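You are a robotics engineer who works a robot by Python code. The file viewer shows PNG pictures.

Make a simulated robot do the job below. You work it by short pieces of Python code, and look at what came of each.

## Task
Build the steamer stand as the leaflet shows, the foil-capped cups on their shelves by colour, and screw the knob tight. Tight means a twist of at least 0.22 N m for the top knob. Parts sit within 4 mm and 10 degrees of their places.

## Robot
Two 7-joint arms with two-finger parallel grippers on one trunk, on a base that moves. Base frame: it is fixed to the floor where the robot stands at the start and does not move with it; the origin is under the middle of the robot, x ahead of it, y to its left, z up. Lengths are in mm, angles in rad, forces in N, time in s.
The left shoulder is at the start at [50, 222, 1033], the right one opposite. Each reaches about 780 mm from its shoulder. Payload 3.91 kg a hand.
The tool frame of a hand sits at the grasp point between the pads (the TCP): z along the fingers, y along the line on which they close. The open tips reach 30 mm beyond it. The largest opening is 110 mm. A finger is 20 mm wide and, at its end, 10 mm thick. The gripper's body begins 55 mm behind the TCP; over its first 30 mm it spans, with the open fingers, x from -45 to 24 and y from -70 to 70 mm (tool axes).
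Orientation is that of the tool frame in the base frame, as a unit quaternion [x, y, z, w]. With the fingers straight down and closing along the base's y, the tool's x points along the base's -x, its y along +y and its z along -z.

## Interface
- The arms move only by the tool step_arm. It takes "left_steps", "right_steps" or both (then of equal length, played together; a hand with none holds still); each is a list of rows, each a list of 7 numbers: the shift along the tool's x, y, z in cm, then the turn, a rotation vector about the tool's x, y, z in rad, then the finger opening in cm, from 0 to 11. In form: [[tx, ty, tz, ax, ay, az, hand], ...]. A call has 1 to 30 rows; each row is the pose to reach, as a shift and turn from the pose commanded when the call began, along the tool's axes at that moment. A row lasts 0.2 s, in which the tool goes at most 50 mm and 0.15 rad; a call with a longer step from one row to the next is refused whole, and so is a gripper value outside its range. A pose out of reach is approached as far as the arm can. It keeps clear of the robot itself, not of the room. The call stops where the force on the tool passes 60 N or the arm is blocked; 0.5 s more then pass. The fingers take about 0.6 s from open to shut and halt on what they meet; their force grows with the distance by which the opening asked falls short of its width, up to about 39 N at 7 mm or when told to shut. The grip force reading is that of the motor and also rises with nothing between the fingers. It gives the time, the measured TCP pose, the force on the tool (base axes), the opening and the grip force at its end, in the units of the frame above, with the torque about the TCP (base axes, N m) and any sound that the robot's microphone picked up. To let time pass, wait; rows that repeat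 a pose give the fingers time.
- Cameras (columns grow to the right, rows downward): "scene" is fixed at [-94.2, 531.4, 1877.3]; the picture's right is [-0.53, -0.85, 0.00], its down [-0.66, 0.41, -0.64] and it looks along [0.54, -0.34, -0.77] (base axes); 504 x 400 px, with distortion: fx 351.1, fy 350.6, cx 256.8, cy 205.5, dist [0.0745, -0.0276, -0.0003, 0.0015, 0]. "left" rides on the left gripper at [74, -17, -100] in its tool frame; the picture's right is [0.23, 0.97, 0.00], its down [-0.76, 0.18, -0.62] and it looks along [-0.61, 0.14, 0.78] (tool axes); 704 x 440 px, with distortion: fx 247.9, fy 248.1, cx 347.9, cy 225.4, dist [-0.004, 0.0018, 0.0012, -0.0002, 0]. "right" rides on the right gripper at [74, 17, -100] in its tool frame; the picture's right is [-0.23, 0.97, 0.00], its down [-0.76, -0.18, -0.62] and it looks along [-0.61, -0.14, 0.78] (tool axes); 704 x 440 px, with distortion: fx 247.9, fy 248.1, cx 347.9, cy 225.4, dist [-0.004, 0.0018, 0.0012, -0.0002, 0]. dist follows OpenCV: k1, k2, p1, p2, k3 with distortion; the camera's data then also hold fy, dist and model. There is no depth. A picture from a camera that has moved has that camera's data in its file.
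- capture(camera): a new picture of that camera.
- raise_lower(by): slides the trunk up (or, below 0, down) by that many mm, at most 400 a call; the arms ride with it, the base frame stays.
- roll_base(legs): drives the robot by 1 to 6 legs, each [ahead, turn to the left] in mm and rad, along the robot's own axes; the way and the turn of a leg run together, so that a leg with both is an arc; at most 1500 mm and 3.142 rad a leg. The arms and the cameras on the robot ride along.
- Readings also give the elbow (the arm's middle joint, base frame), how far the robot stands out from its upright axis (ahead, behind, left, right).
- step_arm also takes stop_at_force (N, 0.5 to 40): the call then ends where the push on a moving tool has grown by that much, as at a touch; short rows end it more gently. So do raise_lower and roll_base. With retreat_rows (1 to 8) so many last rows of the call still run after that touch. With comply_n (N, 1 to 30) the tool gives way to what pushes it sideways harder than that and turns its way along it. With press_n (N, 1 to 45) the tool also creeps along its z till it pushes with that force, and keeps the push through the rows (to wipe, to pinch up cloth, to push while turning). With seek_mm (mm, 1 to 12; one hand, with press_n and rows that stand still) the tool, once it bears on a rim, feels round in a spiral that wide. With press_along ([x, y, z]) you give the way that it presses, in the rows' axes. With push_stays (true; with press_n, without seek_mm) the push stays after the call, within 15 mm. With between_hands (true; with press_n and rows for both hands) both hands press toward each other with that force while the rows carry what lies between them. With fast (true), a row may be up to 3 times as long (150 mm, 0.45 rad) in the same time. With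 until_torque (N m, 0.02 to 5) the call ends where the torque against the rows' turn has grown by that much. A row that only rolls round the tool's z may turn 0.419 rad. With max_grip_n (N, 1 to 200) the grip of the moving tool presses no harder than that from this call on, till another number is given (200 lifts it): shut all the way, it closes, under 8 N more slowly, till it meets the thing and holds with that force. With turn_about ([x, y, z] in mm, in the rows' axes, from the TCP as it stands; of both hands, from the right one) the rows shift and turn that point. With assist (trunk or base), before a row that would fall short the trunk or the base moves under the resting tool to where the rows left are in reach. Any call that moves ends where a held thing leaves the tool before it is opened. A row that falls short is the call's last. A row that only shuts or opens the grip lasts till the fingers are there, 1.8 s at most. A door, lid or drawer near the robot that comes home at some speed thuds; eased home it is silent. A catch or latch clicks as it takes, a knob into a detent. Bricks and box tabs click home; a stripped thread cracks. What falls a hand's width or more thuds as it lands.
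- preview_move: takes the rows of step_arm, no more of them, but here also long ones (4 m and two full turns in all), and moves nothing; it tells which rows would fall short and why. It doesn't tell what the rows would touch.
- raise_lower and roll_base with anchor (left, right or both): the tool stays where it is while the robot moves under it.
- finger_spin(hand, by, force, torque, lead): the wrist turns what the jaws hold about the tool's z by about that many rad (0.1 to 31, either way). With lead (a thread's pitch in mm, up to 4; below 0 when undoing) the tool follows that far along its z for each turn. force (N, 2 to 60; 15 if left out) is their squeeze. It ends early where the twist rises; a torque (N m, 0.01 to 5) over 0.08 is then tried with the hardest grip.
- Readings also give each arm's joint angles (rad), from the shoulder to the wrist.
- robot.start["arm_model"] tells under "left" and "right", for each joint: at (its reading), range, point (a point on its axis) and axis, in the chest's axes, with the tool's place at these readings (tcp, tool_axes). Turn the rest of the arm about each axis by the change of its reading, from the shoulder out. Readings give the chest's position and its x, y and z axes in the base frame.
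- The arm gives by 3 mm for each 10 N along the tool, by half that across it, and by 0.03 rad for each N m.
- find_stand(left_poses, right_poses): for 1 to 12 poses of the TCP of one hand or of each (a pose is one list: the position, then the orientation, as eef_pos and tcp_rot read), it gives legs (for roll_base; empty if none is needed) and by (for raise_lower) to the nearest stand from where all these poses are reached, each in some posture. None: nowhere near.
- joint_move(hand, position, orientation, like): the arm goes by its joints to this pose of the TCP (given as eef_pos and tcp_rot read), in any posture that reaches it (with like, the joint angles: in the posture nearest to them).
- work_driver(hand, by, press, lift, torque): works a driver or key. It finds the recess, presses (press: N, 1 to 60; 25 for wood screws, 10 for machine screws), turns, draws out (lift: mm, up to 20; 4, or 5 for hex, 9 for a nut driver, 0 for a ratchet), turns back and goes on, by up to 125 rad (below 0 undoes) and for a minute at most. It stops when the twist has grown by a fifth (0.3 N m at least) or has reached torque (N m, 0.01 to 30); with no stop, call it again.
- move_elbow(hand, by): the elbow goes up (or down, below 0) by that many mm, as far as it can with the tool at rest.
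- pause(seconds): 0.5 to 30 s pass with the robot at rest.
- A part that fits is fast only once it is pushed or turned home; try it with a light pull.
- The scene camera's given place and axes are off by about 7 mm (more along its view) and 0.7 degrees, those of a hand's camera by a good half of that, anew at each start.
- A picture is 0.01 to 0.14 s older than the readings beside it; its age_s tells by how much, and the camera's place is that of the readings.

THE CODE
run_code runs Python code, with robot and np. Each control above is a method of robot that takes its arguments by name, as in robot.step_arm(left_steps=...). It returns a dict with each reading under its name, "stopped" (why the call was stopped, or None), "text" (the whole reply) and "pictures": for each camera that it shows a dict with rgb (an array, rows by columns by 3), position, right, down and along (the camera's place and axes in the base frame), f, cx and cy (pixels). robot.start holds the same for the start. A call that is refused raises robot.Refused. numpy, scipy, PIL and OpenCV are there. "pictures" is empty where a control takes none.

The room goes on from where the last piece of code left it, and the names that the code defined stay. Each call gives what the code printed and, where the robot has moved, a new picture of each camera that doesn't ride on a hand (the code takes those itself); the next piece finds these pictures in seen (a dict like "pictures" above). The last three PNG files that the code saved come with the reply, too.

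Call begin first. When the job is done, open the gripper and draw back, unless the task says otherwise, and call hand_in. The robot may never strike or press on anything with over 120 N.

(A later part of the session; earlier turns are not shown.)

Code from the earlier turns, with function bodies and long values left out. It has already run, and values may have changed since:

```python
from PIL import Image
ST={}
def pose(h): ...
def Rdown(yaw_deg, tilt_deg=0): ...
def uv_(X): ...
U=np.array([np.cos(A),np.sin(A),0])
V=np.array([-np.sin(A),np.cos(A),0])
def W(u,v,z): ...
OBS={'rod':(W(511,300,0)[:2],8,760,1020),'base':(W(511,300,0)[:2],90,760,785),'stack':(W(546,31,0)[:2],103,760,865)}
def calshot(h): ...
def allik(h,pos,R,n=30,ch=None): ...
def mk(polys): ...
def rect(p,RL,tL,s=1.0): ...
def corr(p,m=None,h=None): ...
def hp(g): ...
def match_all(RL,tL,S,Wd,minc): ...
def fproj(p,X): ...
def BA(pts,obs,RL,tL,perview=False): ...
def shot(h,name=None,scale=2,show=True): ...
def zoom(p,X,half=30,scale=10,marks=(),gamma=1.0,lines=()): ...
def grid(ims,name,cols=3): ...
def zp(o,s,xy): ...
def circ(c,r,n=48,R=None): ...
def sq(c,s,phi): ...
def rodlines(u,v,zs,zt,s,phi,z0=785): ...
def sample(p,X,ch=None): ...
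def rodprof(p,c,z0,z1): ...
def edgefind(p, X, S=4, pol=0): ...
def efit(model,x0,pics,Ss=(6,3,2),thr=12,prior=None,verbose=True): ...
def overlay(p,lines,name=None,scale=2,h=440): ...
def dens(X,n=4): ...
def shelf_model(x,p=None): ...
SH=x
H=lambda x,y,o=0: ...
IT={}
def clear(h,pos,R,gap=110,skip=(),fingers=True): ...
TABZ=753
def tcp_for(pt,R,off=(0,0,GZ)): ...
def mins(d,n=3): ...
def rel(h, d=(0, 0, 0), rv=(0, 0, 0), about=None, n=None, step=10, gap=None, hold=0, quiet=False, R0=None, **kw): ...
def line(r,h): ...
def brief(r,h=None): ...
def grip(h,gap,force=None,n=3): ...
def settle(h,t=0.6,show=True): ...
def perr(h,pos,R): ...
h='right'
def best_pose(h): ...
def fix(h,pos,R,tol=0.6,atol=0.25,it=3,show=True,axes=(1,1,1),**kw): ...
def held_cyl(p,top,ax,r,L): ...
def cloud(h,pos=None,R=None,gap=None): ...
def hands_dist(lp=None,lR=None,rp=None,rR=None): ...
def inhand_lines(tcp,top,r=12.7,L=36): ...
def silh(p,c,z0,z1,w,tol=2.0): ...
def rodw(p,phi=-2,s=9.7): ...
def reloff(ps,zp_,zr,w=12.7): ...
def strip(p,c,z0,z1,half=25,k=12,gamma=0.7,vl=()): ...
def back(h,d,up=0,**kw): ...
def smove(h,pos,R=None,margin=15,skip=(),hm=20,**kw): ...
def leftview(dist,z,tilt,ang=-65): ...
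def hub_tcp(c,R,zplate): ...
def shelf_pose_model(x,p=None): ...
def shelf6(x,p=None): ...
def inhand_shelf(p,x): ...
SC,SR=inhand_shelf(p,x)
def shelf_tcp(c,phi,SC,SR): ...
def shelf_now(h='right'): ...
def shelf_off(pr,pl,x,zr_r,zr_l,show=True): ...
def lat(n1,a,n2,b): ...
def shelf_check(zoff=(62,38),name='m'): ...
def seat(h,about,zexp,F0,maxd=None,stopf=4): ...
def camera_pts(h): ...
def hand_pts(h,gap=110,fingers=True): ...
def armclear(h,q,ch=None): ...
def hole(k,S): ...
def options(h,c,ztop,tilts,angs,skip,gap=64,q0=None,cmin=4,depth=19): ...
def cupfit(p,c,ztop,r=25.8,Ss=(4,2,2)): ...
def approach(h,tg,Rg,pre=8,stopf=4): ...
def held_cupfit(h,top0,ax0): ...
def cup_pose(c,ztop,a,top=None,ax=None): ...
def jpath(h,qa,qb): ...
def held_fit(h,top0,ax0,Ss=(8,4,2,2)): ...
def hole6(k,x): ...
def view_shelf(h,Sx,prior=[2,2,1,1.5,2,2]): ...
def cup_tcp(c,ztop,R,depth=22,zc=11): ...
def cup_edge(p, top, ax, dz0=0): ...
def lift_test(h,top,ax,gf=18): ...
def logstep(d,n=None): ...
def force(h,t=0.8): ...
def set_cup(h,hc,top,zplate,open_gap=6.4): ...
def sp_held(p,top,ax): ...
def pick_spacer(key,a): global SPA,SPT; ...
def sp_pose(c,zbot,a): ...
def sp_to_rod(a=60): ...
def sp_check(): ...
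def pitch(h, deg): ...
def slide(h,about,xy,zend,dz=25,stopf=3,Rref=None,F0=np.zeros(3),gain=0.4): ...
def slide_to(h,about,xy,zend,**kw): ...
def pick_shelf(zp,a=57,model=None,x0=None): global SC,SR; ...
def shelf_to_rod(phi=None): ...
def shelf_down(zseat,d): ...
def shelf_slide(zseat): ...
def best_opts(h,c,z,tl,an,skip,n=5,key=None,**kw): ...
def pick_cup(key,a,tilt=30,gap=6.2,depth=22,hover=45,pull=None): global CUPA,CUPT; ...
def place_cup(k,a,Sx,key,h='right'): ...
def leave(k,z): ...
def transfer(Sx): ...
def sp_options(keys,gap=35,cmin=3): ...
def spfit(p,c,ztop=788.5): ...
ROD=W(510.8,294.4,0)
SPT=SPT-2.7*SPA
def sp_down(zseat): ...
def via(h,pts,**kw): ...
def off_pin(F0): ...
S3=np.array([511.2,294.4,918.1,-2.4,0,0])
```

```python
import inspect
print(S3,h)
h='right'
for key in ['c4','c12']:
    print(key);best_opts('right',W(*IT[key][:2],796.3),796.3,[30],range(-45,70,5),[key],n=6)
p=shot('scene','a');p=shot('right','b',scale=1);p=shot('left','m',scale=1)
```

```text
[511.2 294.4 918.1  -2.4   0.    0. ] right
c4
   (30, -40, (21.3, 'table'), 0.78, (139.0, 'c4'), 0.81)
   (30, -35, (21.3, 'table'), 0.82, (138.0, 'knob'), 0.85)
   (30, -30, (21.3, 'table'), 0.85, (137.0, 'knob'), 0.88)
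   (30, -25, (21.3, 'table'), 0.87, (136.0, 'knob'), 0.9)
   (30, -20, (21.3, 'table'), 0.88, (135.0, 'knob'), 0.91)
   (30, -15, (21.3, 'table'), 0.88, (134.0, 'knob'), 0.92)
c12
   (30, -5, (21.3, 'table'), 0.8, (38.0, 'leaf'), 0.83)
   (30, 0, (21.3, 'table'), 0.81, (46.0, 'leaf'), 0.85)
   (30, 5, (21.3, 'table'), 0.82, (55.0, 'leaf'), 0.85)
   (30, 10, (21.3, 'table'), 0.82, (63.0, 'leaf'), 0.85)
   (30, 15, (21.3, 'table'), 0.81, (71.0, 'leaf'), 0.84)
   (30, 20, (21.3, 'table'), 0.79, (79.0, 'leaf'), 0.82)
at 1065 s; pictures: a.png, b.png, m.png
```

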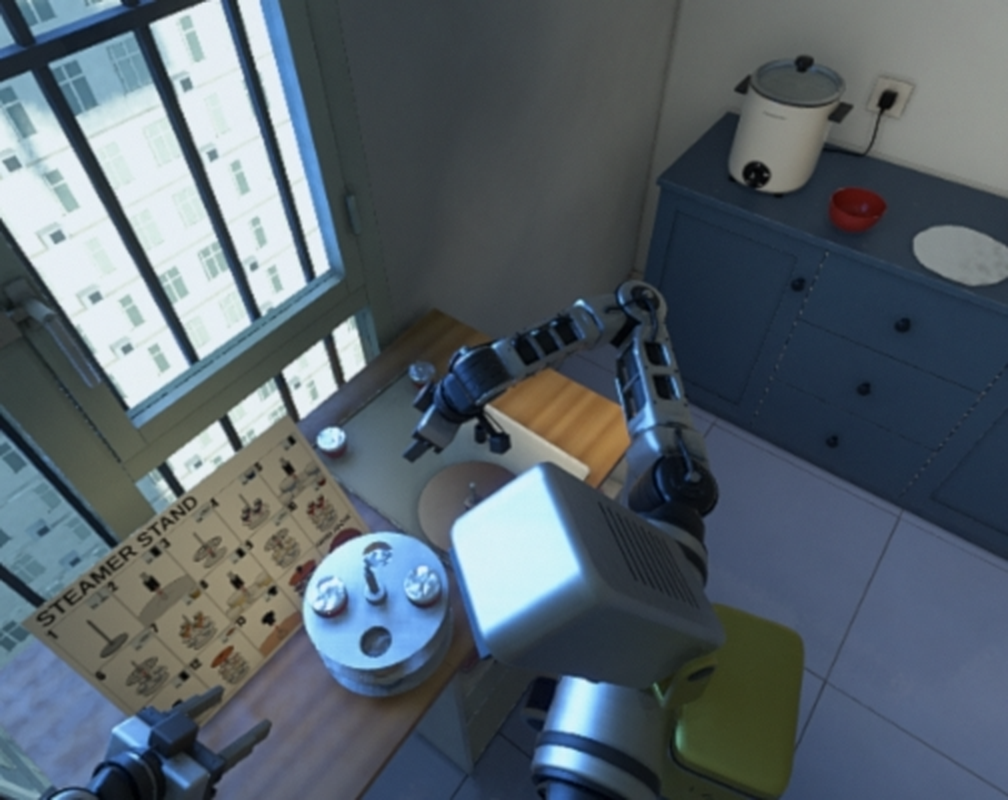

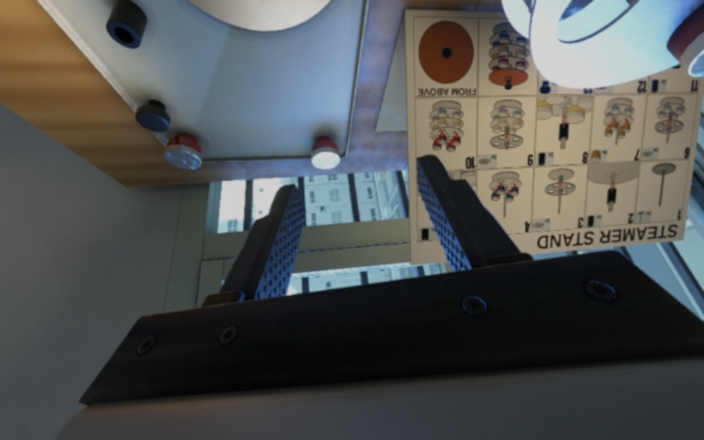

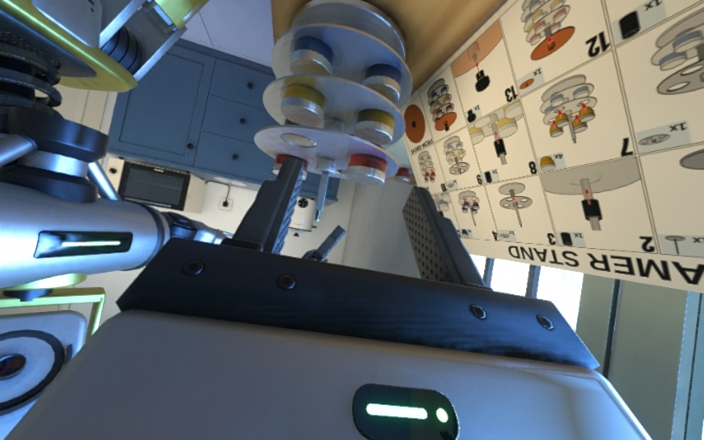

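```python
im=pick_cup('c4',-30,pull=W(-30,50,0))
Image.fromarray(im).save('a.png');print(uv_(pose(h)[0]),ST['right_finger_gap'])
```

```text
clear [(21.3, 'table'), (29.9, 'knob'), (72.0, 'sp2')]
fit [ 829.68 -153.85  796.32   26.2 ] n 47 med 0.22
approach err [0.57 0.22 1.59] [-0.06 -0.22 -0.  ]
right t 1075.4 uvz [ 825.11 -150.38  806.5 ] F [ 0.09 -0.04  0.1 ] T [-0.03  0.06 -0.02] gap 50.5 gf 23.8
slip test [ 0.65  0.29 26.01] [ 0.83  0.22 25.78] [ 0.84  0.22 25.75] gap 50.5 gf 23.7
after lift [ 0.24  0.37 25.84]
[ 796.56 -101.72  909.4 ] 50.5
at 1088 s; pictures: scene, a.png
```

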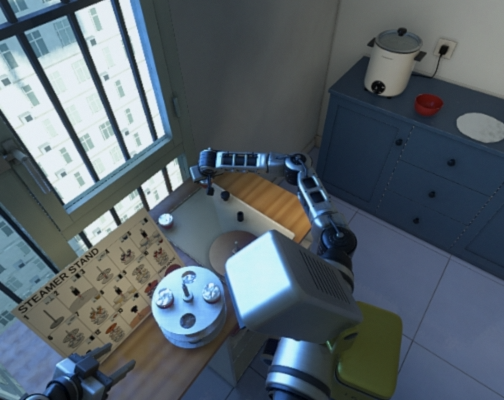

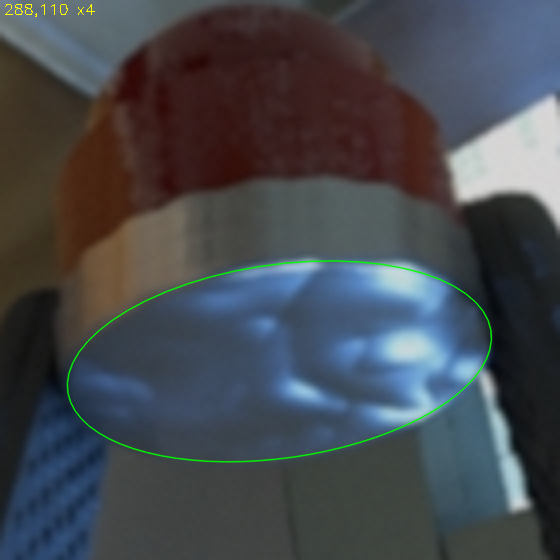

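```python
Sx=np.array([511.1,294.1,918.2,-2.6,0,0])
x=place_cup(1,-7,Sx,'k1');print(x)
```

```text
fit [510.53 294.33 918.95  -2.86   0.     0.08] n 141 med 0.21
cup [467.12 342.31 989.52] hole [466.05 343.5  919.01] in hand [ 0.09  0.15 25.94]
  cup err [ 0.93  0.45 19.54] F [-0.08 -0.01 -1.13]
right t 1108.4 uvz [460.98 343.95 952.  ] F [ 0.33 -1.09  1.1 ] T [-0.08 -0.02 -0.01] gap 50.6 gf 23.2
  > stopped in row 11 (right hand): the force on the tool changed by as much as was asked; the commanded pose now lies on the row's line, as far along as the tool got
  cup err [-0.02 -0.16 -2.12] F [ 1.1  -1.64  0.68]
right t 1110.4 uvz [460.45 344.25 953.2 ] F [ 0.06 -0.13  0.1 ] T [0.01 0.02 0.03] gap 64.7 gf 0.0
fit [511.43 293.7  918.63  -5.37  -0.72  -0.73] n 148 med 0.27
[511.43 293.7  918.63  -5.37  -0.72  -0.73]
at 1112 s; pictures: scene, a.png
```

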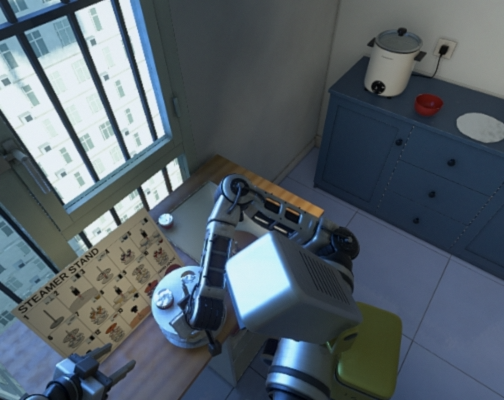

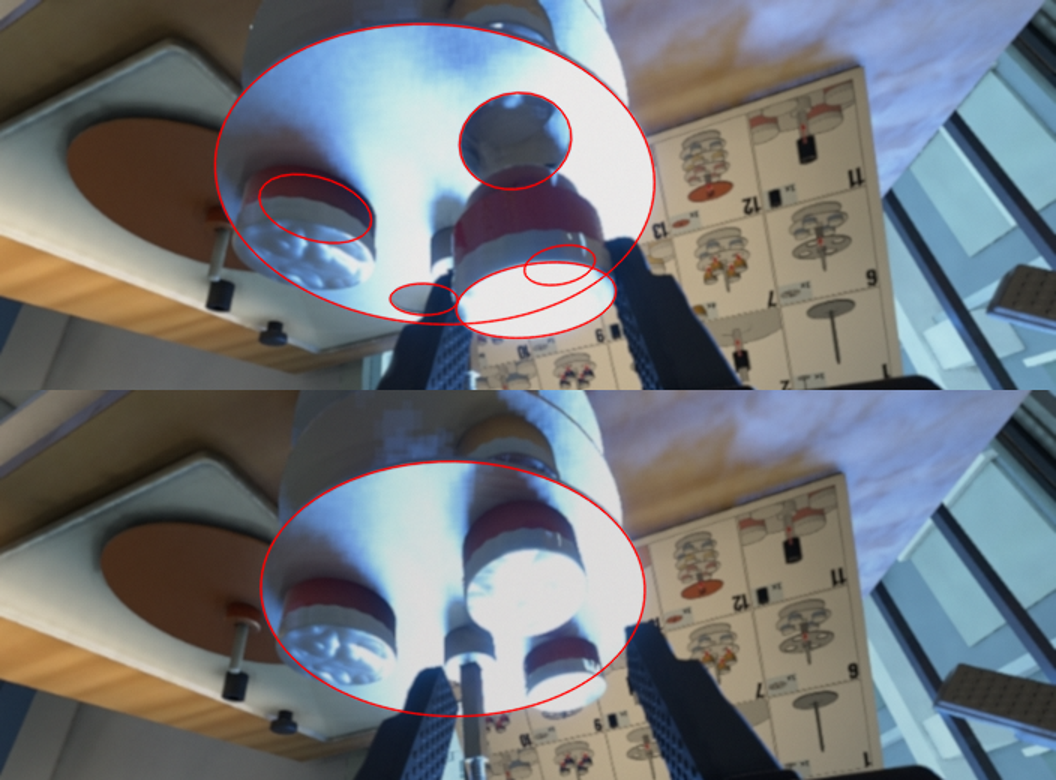

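```python
leave(1,918)
im=pick_cup('c12',25,pull=W(-70,-30,0))
Image.fromarray(im).save('a.png');print(uv_(pose(h)[0]),ST['right_finger_gap'])
```

```text
clear [(21.3, 'table'), (64.5, 'leaf'), (93.6, 'stack')]
fit [852.57  81.23 796.27  25.64] n 51 med 0.12
approach err [-0.45 -0.44 -0.45] [ 0.26  0.03 -0.02]
right t 1125.9 uvz [846.89  78.52 804.6 ] F [0.45 0.04 0.6 ] T [0.03 0.01 0.  ] gap 49.9 gf 25.0
slip test [ 0.43  0.38 25.6 ] [ 0.4   0.34 25.6 ] [ 0.4   0.36 25.59] gap 49.9 gf 24.3
after lift [ 0.41  0.32 25.76]
[778.82  47.13 908.  ] 49.9
at 1140 s; pictures: scene, a.png
```

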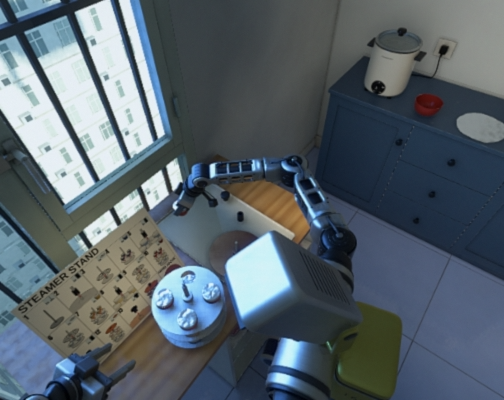

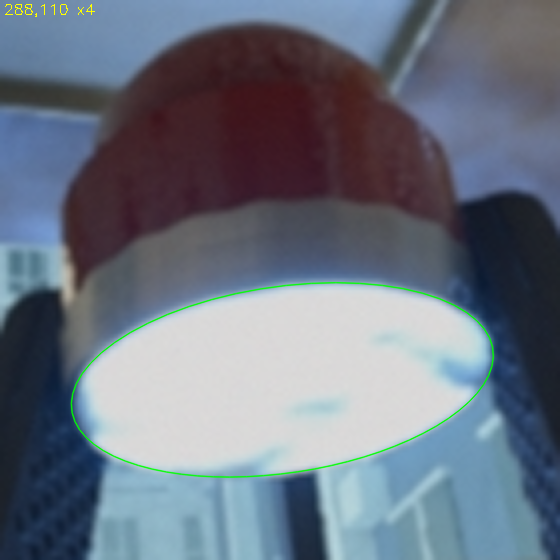

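```python
Sx=np.array([511.1,294.1,918.2,-2.6,-1.0,-0.8])
x=place_cup(3,112,Sx,'k3');print(x)
```

```text
fit [510.56 294.2  918.24  -1.68  -0.85  -0.9 ] n 96 med 0.14
cup [555.21 244.35 988.37] hole [556.03 245.98 919.67] in hand [ 0.61  0.36 25.56]
  cup err [ 0.36 -1.16 19.49] F [-0.12 -0.3  -1.09]
  cup err [ 0.37  0.6  -1.4 ] F [ 0.57 -0.46  0.37]
right t 1156.3 uvz [559.58 241.4  950.5 ] F [ 0.14 -1.02 -0.4 ] T [ 0.01 -0.03  0.  ] gap 64.3 gf 0.1
fit [509.76 293.55 918.11  -4.8    0.2   -0.02] n 128 med 0.27
[509.76 293.55 918.11  -4.8    0.2   -0.02]
at 1158 s; pictures: scene, a.png
```

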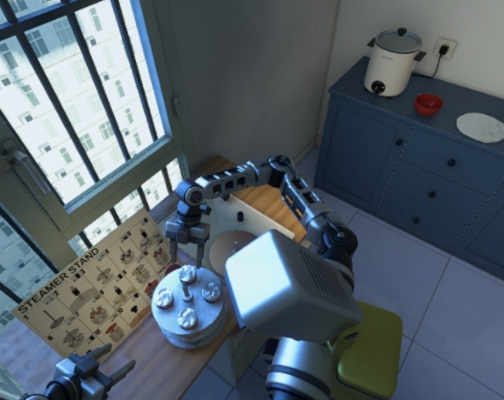

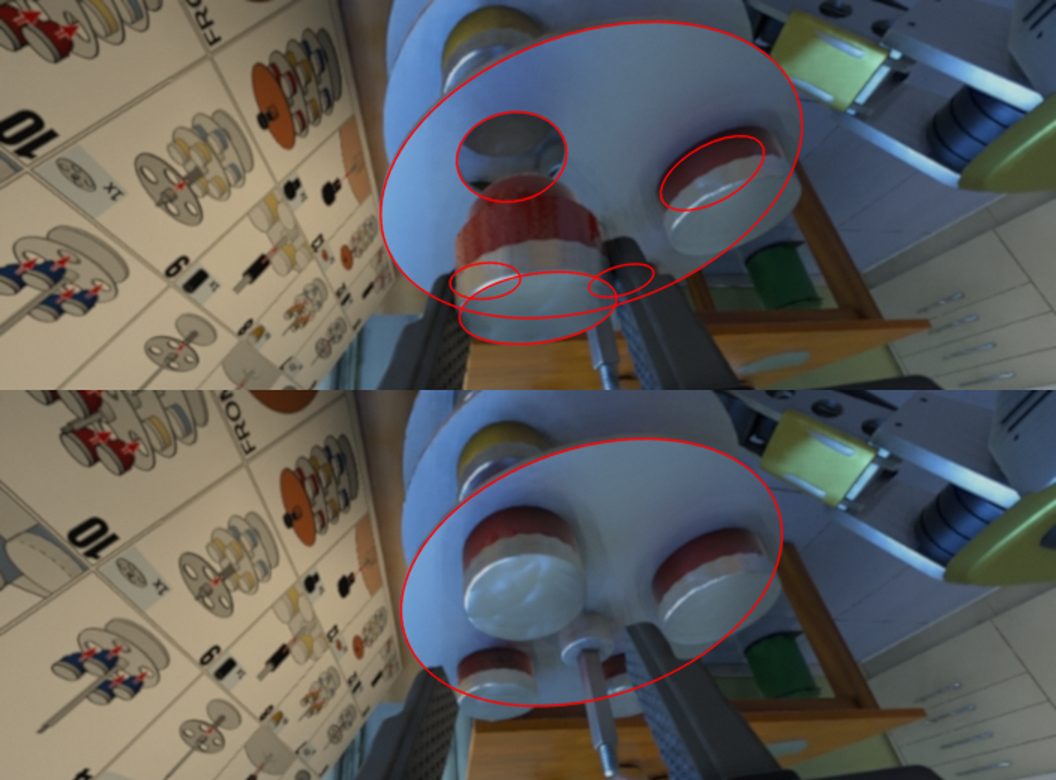

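```python
leave(3,918)
sp_options(['sp2'])
p=shot('left','a',scale=2)
print(SH)
```

```text
sp2
   ([(8.2, 'pin'), (14.9, 'stackhub')], -35, 0.49)
   ([(15.2, 'table'), (19.0, 'stackhub')], -30, 0.47)
   ([(15.2, 'table'), (24.2, 'stack')], -25, 0.46)
   ([(15.2, 'table'), (24.2, 'stack')], -20, 0.45)
   ([(15.2, 'table'), (24.9, 'stack')], -15, 0.45)
   ([(15.2, 'table'), (26.8, 'stack')], -10, 0.45)
   ([(15.2, 'table'), (28.8, 'stack')], -5, 0.46)
   ([(15.2, 'table'), (28.0, 'stack')], 0, 0.48)
   ([(15.2, 'table'), (27.4, 'stack')], 5, 0.5)
   ([(15.2, 'table'), (27.1, 'stack')], 10, 0.53)
   ([(15.2, 'table'), (27.1, 'stack')], 15, 0.56)
   ([(15.2, 'table'), (27.3, 'stack')], 20, 0.6)
   ([(15.2, 'table'), (27.8, 'stack')], 25, 0.64)
   ([(15.2, 'table'), (28.7, 'stack')], 30, 0.69)
   ([(15.2, 'table'), (29.7, 'stack')], 35, 0.74)
   ([(15.2, 'table'), (30.8, 'stack')], 40, 0.59)
   ([(15.2, 'table'), (31.1, 'stack')], 45, 0.44)
   ([(15.2, 'table'), (31.3, 'stack')], 50, 0.35)
   ([(15.2, 'table'), (31.5, 'stack')], 55, 0.34)
   ([(15.2, 'table'), (31.9, 'stack')], 60, 0.93)
   ([(15.2, 'table'), (32.2, 'stack')], 65, 0.83)
   ([(15.2, 'table'), (32.6, 'stack')], 70, 0.74)
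   ([(15.2, 'table'), (33.1, 'stack')], 75, 0.67)
   ([(15.2, 'table'), (33.8, 'stack')], 80, 0.61)
   ([(15.2, 'table'), (34.8, 'stack')], 85, 0.56)
   ([(15.2, 'table'), (36.0, 'stack')], 90, 0.51)
   ([(15.2, 'table'), (37.4, 'stack')], 95, 0.46)
   ([(15.2, 'table'), (35.9, 'knob')], 100, 0.42)
   ([(15.2, 'table'), (33.6, 'knob')], 105, 0.37)
   ([(15.2, 'table'), (32.6, 'knob')], 110, 0.32)
   ([(15.2, 'table'), (32.7, 'knob')], 115, 0.26)
   ([(15.2, 'table'), (33.9, 'knob')], 120, 0.2)
   ([(15.2, 'table'), (36.6, 'knob')], 125, 0.13)
[552.27  24.79 826.64  -2.43 102.25  22.11  66.3   17.76  14.22  10.39]
at 1161 s; pictures: scene, a.png
```

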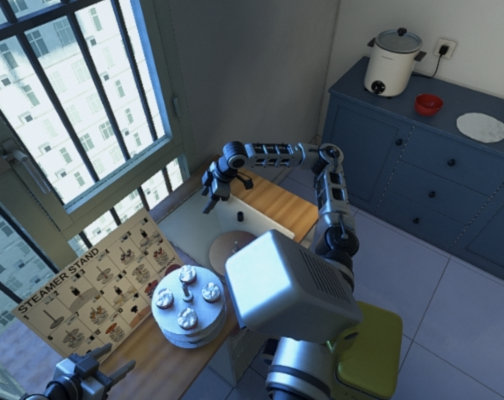

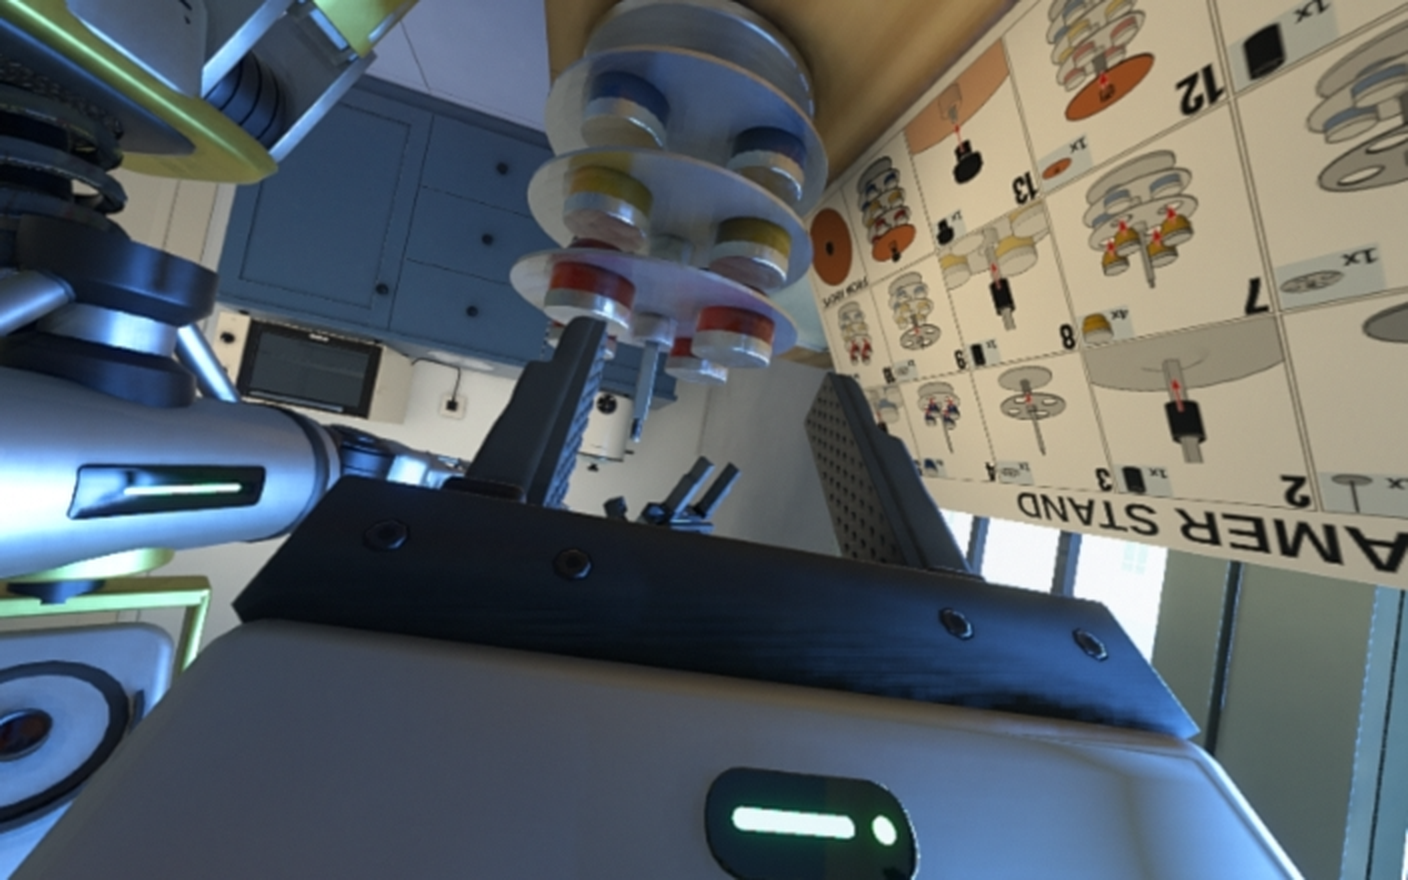

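```python
im=pick_spacer('sp2',60)
Image.fromarray(im).save('a.png');SPM=SPT-18*SPA;print(uv_(pose(h)[0]),ST['right_finger_gap'],ST['right_joint angles'])
```

```text
[(15.2, 'table'), (31.5, 'stack'), (72.2, 'knob')]
fit [ 643.64 -108.46  788.54   12.97] n 43 med 0.13
approach err [ 0.19  0.09 -1.65] [-0.04  0.32 -0.22]
right t 1170.2 uvz [ 636.56 -119.78  794.8 ] F [-0.05 -0.41  0.5 ] T [ 0.04 -0.01  0.  ] gap 24.2 gf 25.5
[-4.98  0.2  13.8 ] [-0.7   0.   -0.71]
[ 636.46 -119.74  876.4 ] 24.2 [1.361, 1.646, -1.663, 1.607, 2.344, -0.838, -1.222]
at 1175 s; pictures: scene, a.png
```

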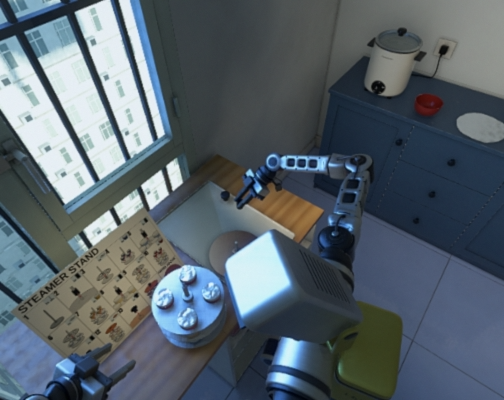

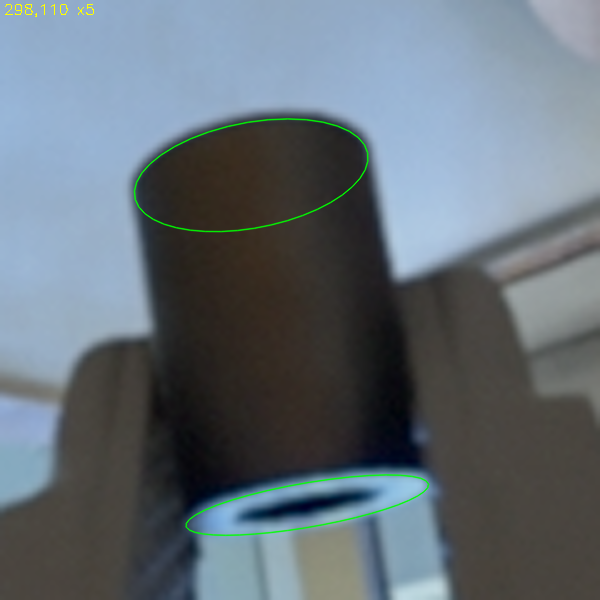

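```python
o=sp_to_rod();print(o)
```

```text
left hand radial clearance 63.668776941273784 [1.143, 0.752, -0.801, 2.046, 1.665, -1.353, -0.215] [ 260.76  683.77 1018.8 ]
52.0
bottom z 1015.1 F [ 0.03  0.12 -0.1 ]
   right part -0.03 12.72 model -0.2 rod 0.51 7.51
   left part -1.58 12.89 model -0.19 rod 0.51 6.5
[array([-0.97,  0.25,  0.  ]), np.float64(0.5422383894555209), array([0.68, 0.73, 0.  ]), np.float64(2.0840945202832164)]
at 1186 s; pictures: scene, m.png
```

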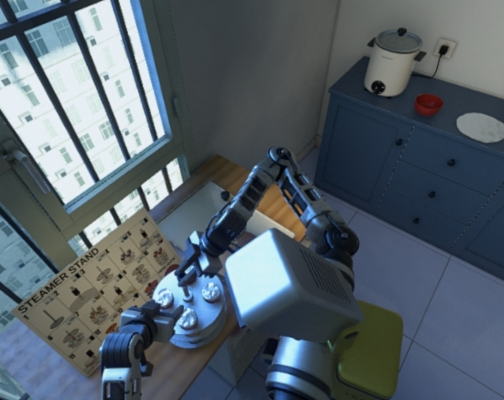

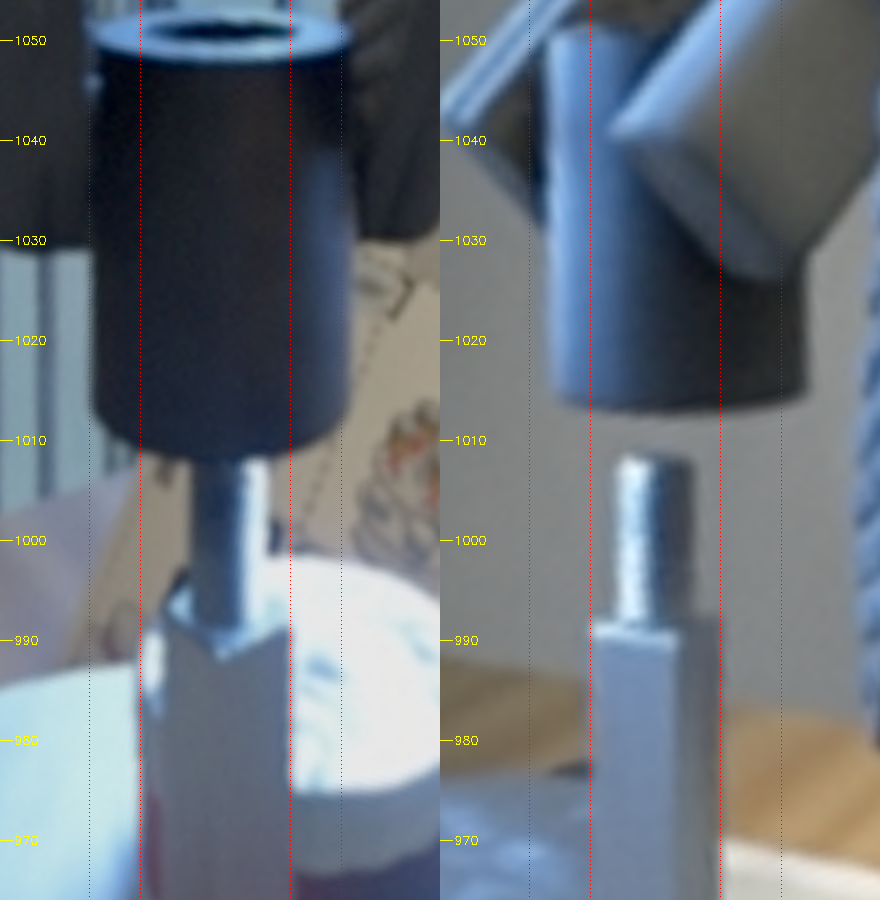

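```python
n1,_,n2,_=o
rel(h,lat(n1,-0.7,n2,2.1)+[0,0,-1],pitch(h,0.8),about=SPM,step=1.5,quiet=True)
rel(h,[0,0,-15],step=2,stop_at_force=3,quiet=True)
o=sp_check()
```

```text
bottom z 998.7 F [ 0.08  0.06 -0.04]
   right part -1.84 12.59 model -2.07 rod 0.22 7.24
   left part 0.49 12.03 model 1.62 rod 0.54 6.54
at 1190 s; pictures: scene, m.png
```

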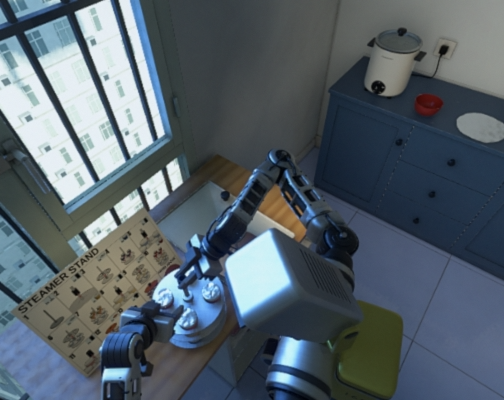

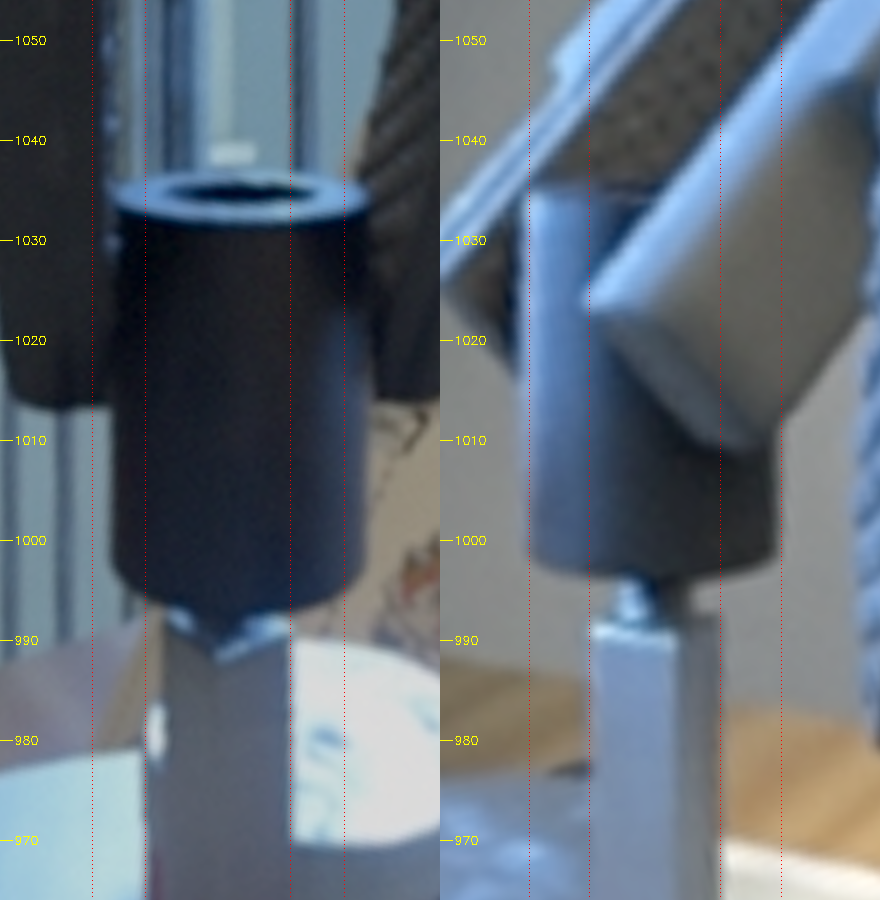

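```python
n1,_,n2,_=o
rel(h,lat(n1,0.9,n2,-0.2),step=1.5,quiet=True)
ok=sp_down(936);print(ok)
o=sp_check()
```

```text
[510.25 296.94 993.68] [-0.29 -0.28 -0.06]
 z 993.7 d [ 0.02 -0.01] F [ 0.03 -0.02  0.17]
 z 969.5 d [-1.03  0.45] F [-0.28  0.06 -0.27]
 z 962.5 d [-0.44  0.05] F [ 0.25 -0.42  0.15]
 z 944.5 F [ 0.13 -0.36 -0.56]
right t 1201.2 uvz [504.47 284.51 978.  ] F [-0.12  0.26  0.3 ] T [ 0.01 -0.01  0.02] gap 24.2 gf 26.0
  > stopped in row 8 (right hand): the force on the tool changed by as much as was asked; the commanded pose now lies on the row's line, as far along as the tool got
 z 935.9 F [ 0.19 -0.6   0.5 ]
True
bottom z 935.9 F [ 0.41 -0.42  0.62]
   right part 0.88 12.96 model 1.16 rod -1.06 6.31
   left part 0.42 13.26 model 0.64 rod 1.48 7.46
at 1203 s; pictures: scene, m.png
```

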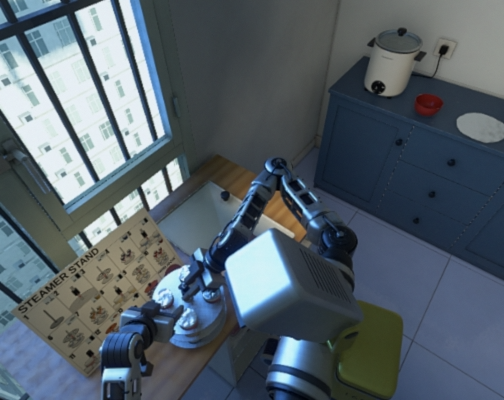

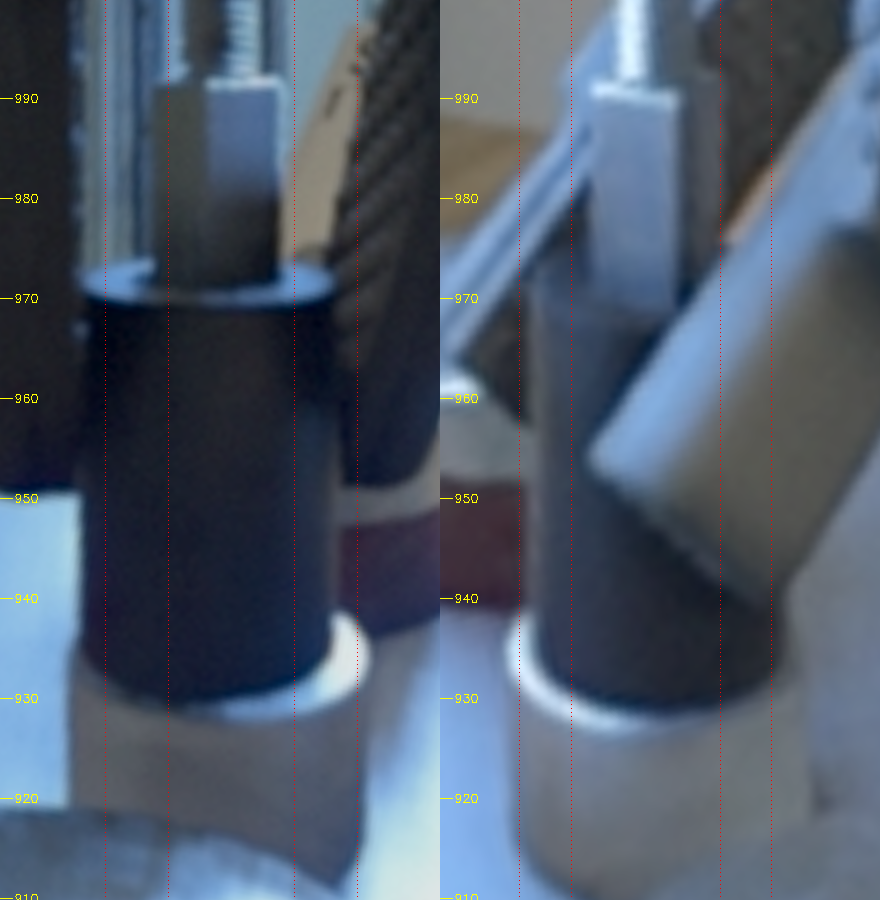

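```python
grip(h,4.4,n=4);back(h,45,up=50,quiet=True)
OBS['hub']=(OBS['hub'][0],15,750,973)
settle(h,0.5,False);pr=shot('right');pl=shot('left')
grid([strip(pr,ROD,915,1015,half=22,k=8),strip(pl,ROD,915,1015,half=22,k=8)],'m',2)
leftview(280,1005,55)
Rs=Rdown(21+57,45);tg=hub_tcp(W(553,24.9,763.7),Rs,763.7)
print(mins(clear(h,tg,Rs,42,skip=['stack','stackhub','pin'])))
via(h,[(W(560,170,1040),Rs),(W(590,40,930),Rs),(tg+[0,0,55],Rs)],gap=4.2)
settle(h,0.5,False);p=shot(h,'a')
```

```text
right t 1203.9 uvz [504.47 284.51 978.  ] F [ 0.37 -0.14  0.3 ] T [ 0.03  0.01 -0.03] gap 44.2 gf 0.0
left hand radial clearance 124.97507279711473 [0.826, 1.03, -0.606, 2.115, 1.857, -1.155, -0.524] [ 167.58  715.04 1000.8 ]
[(11.1, 'table'), (138.4, 'stand'), (155.0, 'base')]
at 1212 s; pictures: scene, m.png, a.png
```

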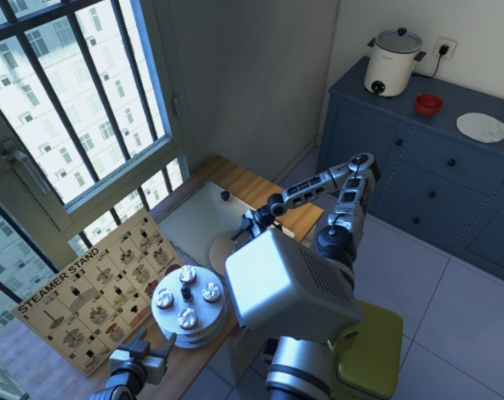

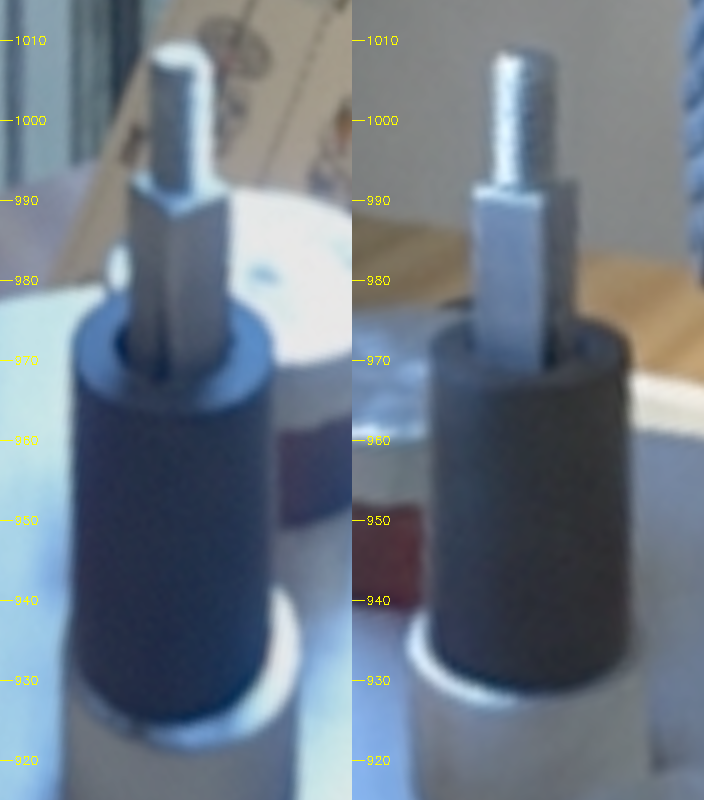

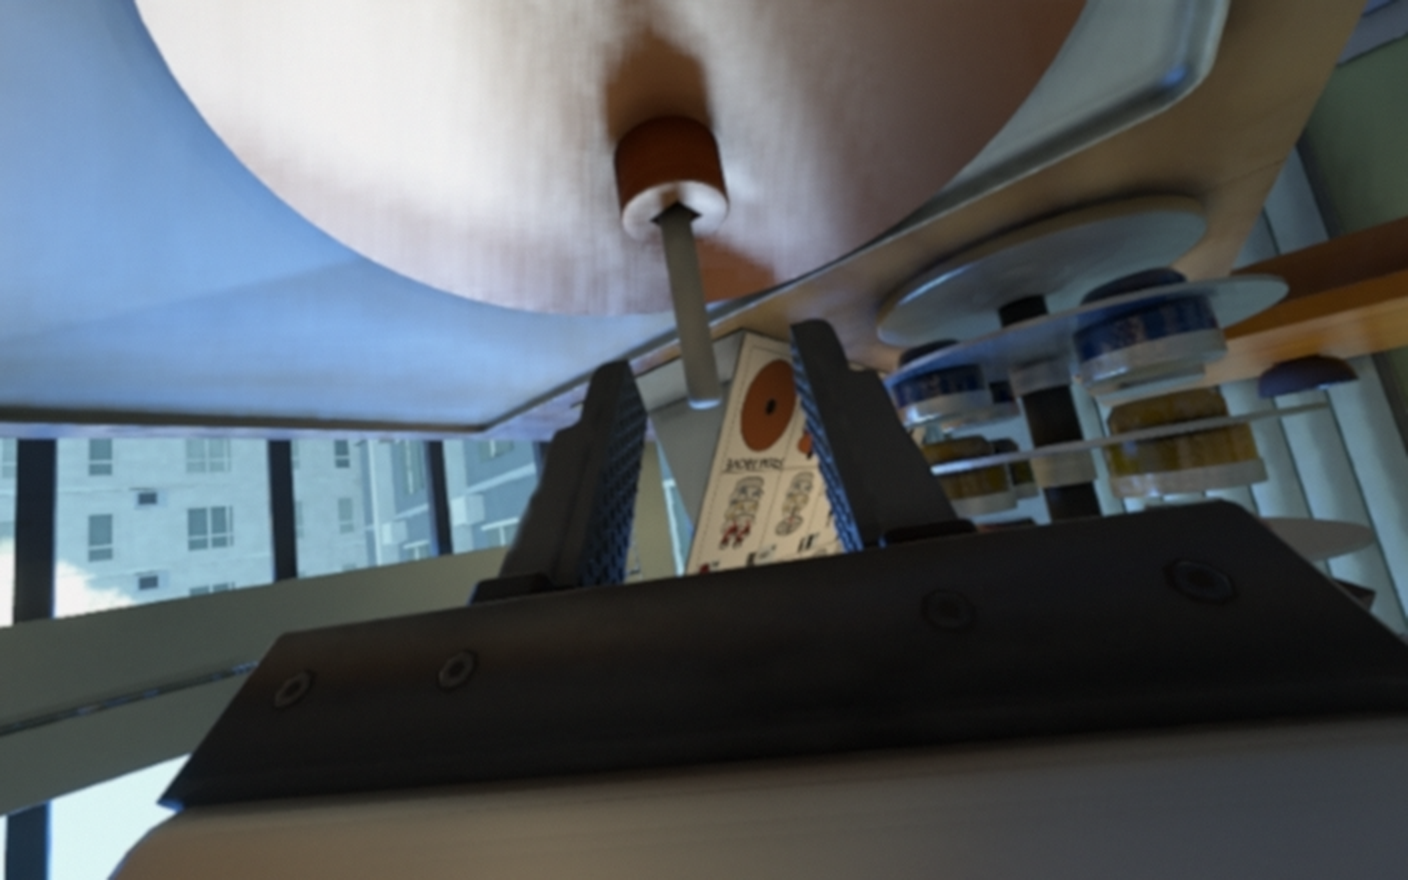

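```python
def lid6(x,p=None):
    L=shelf6(x);return [L[0],L[5],L[6]]
x0=np.array([553,24.9,763.7,-2.4,0,0])
x=efit(lid6,x0,[p],Ss=(6,3,2,2),prior=[3,3,1,5,0.3,0.3])
c=fproj(p,W(*x[:3])[None]+[0,0,17])[0]
im=zoom(p,tuple(c.astype(int)),40,8,lines=lid6(x))
im2=zoom(p,tuple(c.astype(int)),40,8)
Image.fromarray(np.hstack([im,im2])).save('b.png')
overlay(p,lid6(x),'a',h=260)
```

```text
fit [553.18  24.22 763.07  -3.27  -0.11   0.03] n 106 med 0.17
at 1212 s; pictures: b.png, a.png
```

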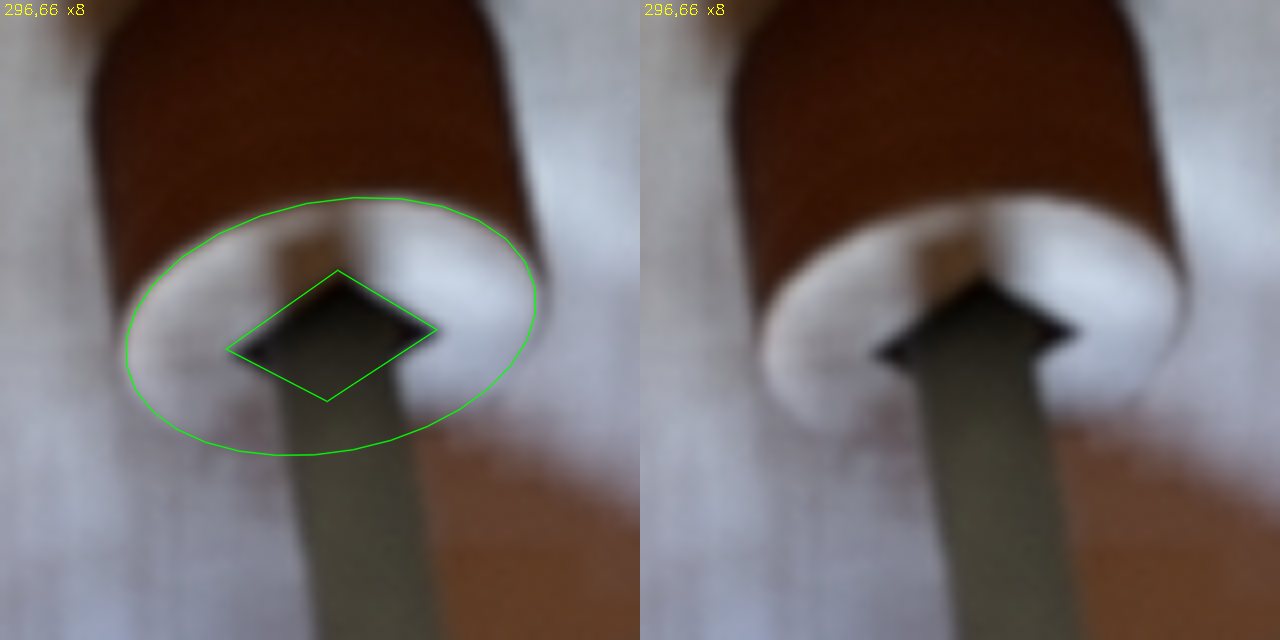

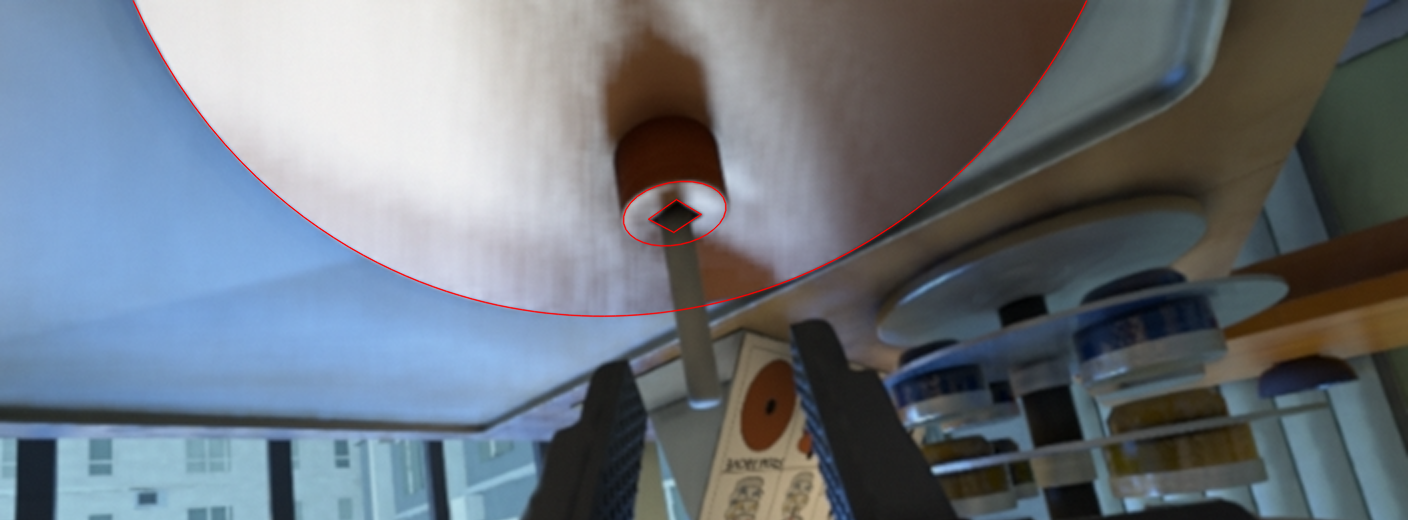

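```python
Q=cloud(h,tg,Rs,42);Qu=np.c_[Q@U,Q@V,Q[:,2]]
d=np.linalg.norm(Qu[:,:2]-[553,25],axis=1)
for lo,hi in [(0,30),(30,60),(60,90),(90,130),(130,300)]:
    m=(d>=lo)&(d<hi)
    if m.any(): print(lo,hi,Qu[m][np.argmin(Qu[m][:,2])])
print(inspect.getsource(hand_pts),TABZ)
Image.fromarray(seen['scene']['rgb'][170:330,170:330]).resize((960,960),Image.LANCZOS).save('a.png')
```

```text
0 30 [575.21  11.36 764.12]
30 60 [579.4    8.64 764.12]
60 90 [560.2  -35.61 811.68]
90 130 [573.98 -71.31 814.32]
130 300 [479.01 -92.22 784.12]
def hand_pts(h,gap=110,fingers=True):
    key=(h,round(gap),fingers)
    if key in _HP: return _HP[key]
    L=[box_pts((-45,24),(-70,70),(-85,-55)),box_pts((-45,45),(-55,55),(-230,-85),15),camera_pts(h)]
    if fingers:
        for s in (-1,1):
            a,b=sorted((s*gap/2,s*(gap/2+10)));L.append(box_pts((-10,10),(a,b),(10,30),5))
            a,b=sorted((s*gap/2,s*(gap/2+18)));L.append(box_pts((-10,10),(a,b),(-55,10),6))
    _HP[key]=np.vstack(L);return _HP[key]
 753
at 1212 s; pictures: a.png
```

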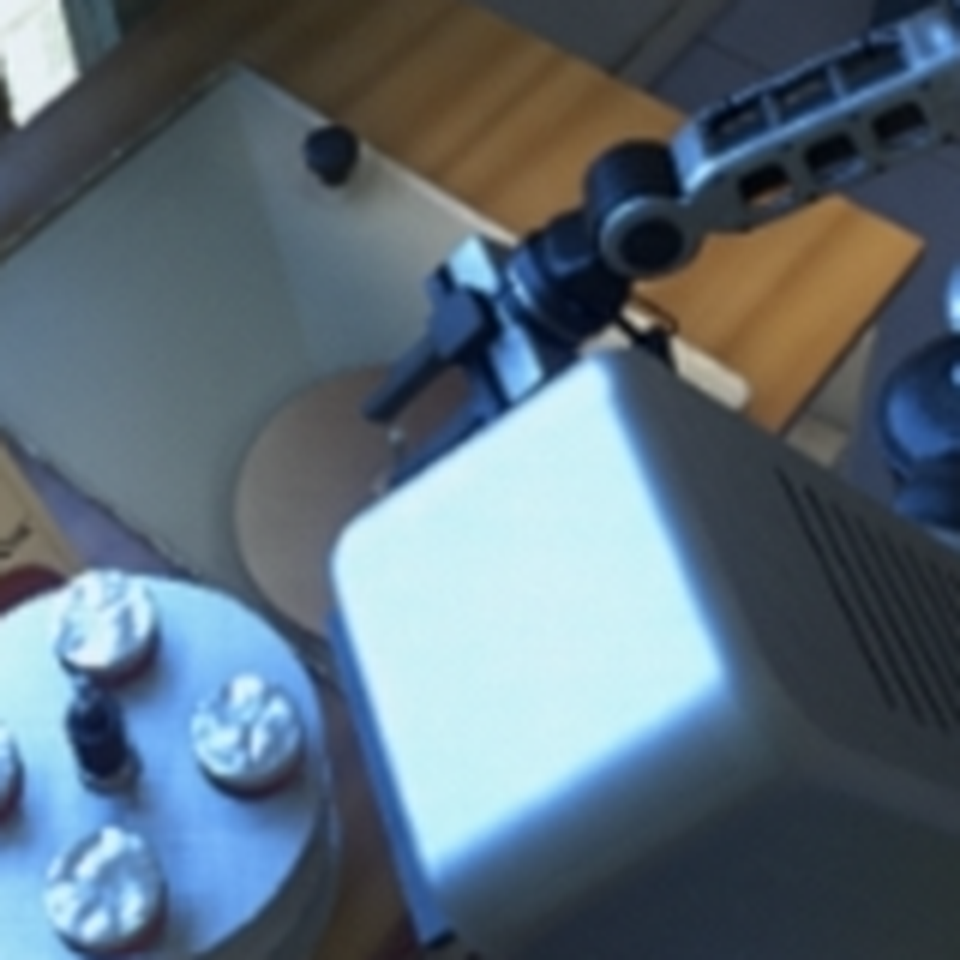

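```python
def pick_lid(zp,x):
    global SC,SR
    model=lid6
    Rs=Rdown(21+57,45);x0=np.array([553,24.9,zp,-2.4,0,0])
    tg=hub_tcp(W(*((x+x0)/2)[:3]),Rs,zp)+[0,0,1.0]
    approach(h,tg,Rs,stopf=3)
    p=shot(h);x=efit(model,x,[p],Ss=(4,2,2),prior=[3,3,2,3,0.3,0.3]);t,R=p['tcp'];sc=R.inv().apply(W(*x[:3])-t);dz=t[2]-x[2];print('hub in tool',sc,'tcp above plate',dz)
    overlay(p,model(x),'a',h=260)
    return x,sc,dz
x,sc,dz=pick_lid(763.4,x)
```

```text
approach err [-0.69  0.79  0.65] [ 0.31 -0.09  0.07]
fit [552.35  25.52 764.36  -2.05  -0.3    0.15] n 71 med 0.2
hub in tool [11.39  0.07 30.28] tcp above plate 29.387720856398005
at 1217 s; pictures: scene, a.png
```

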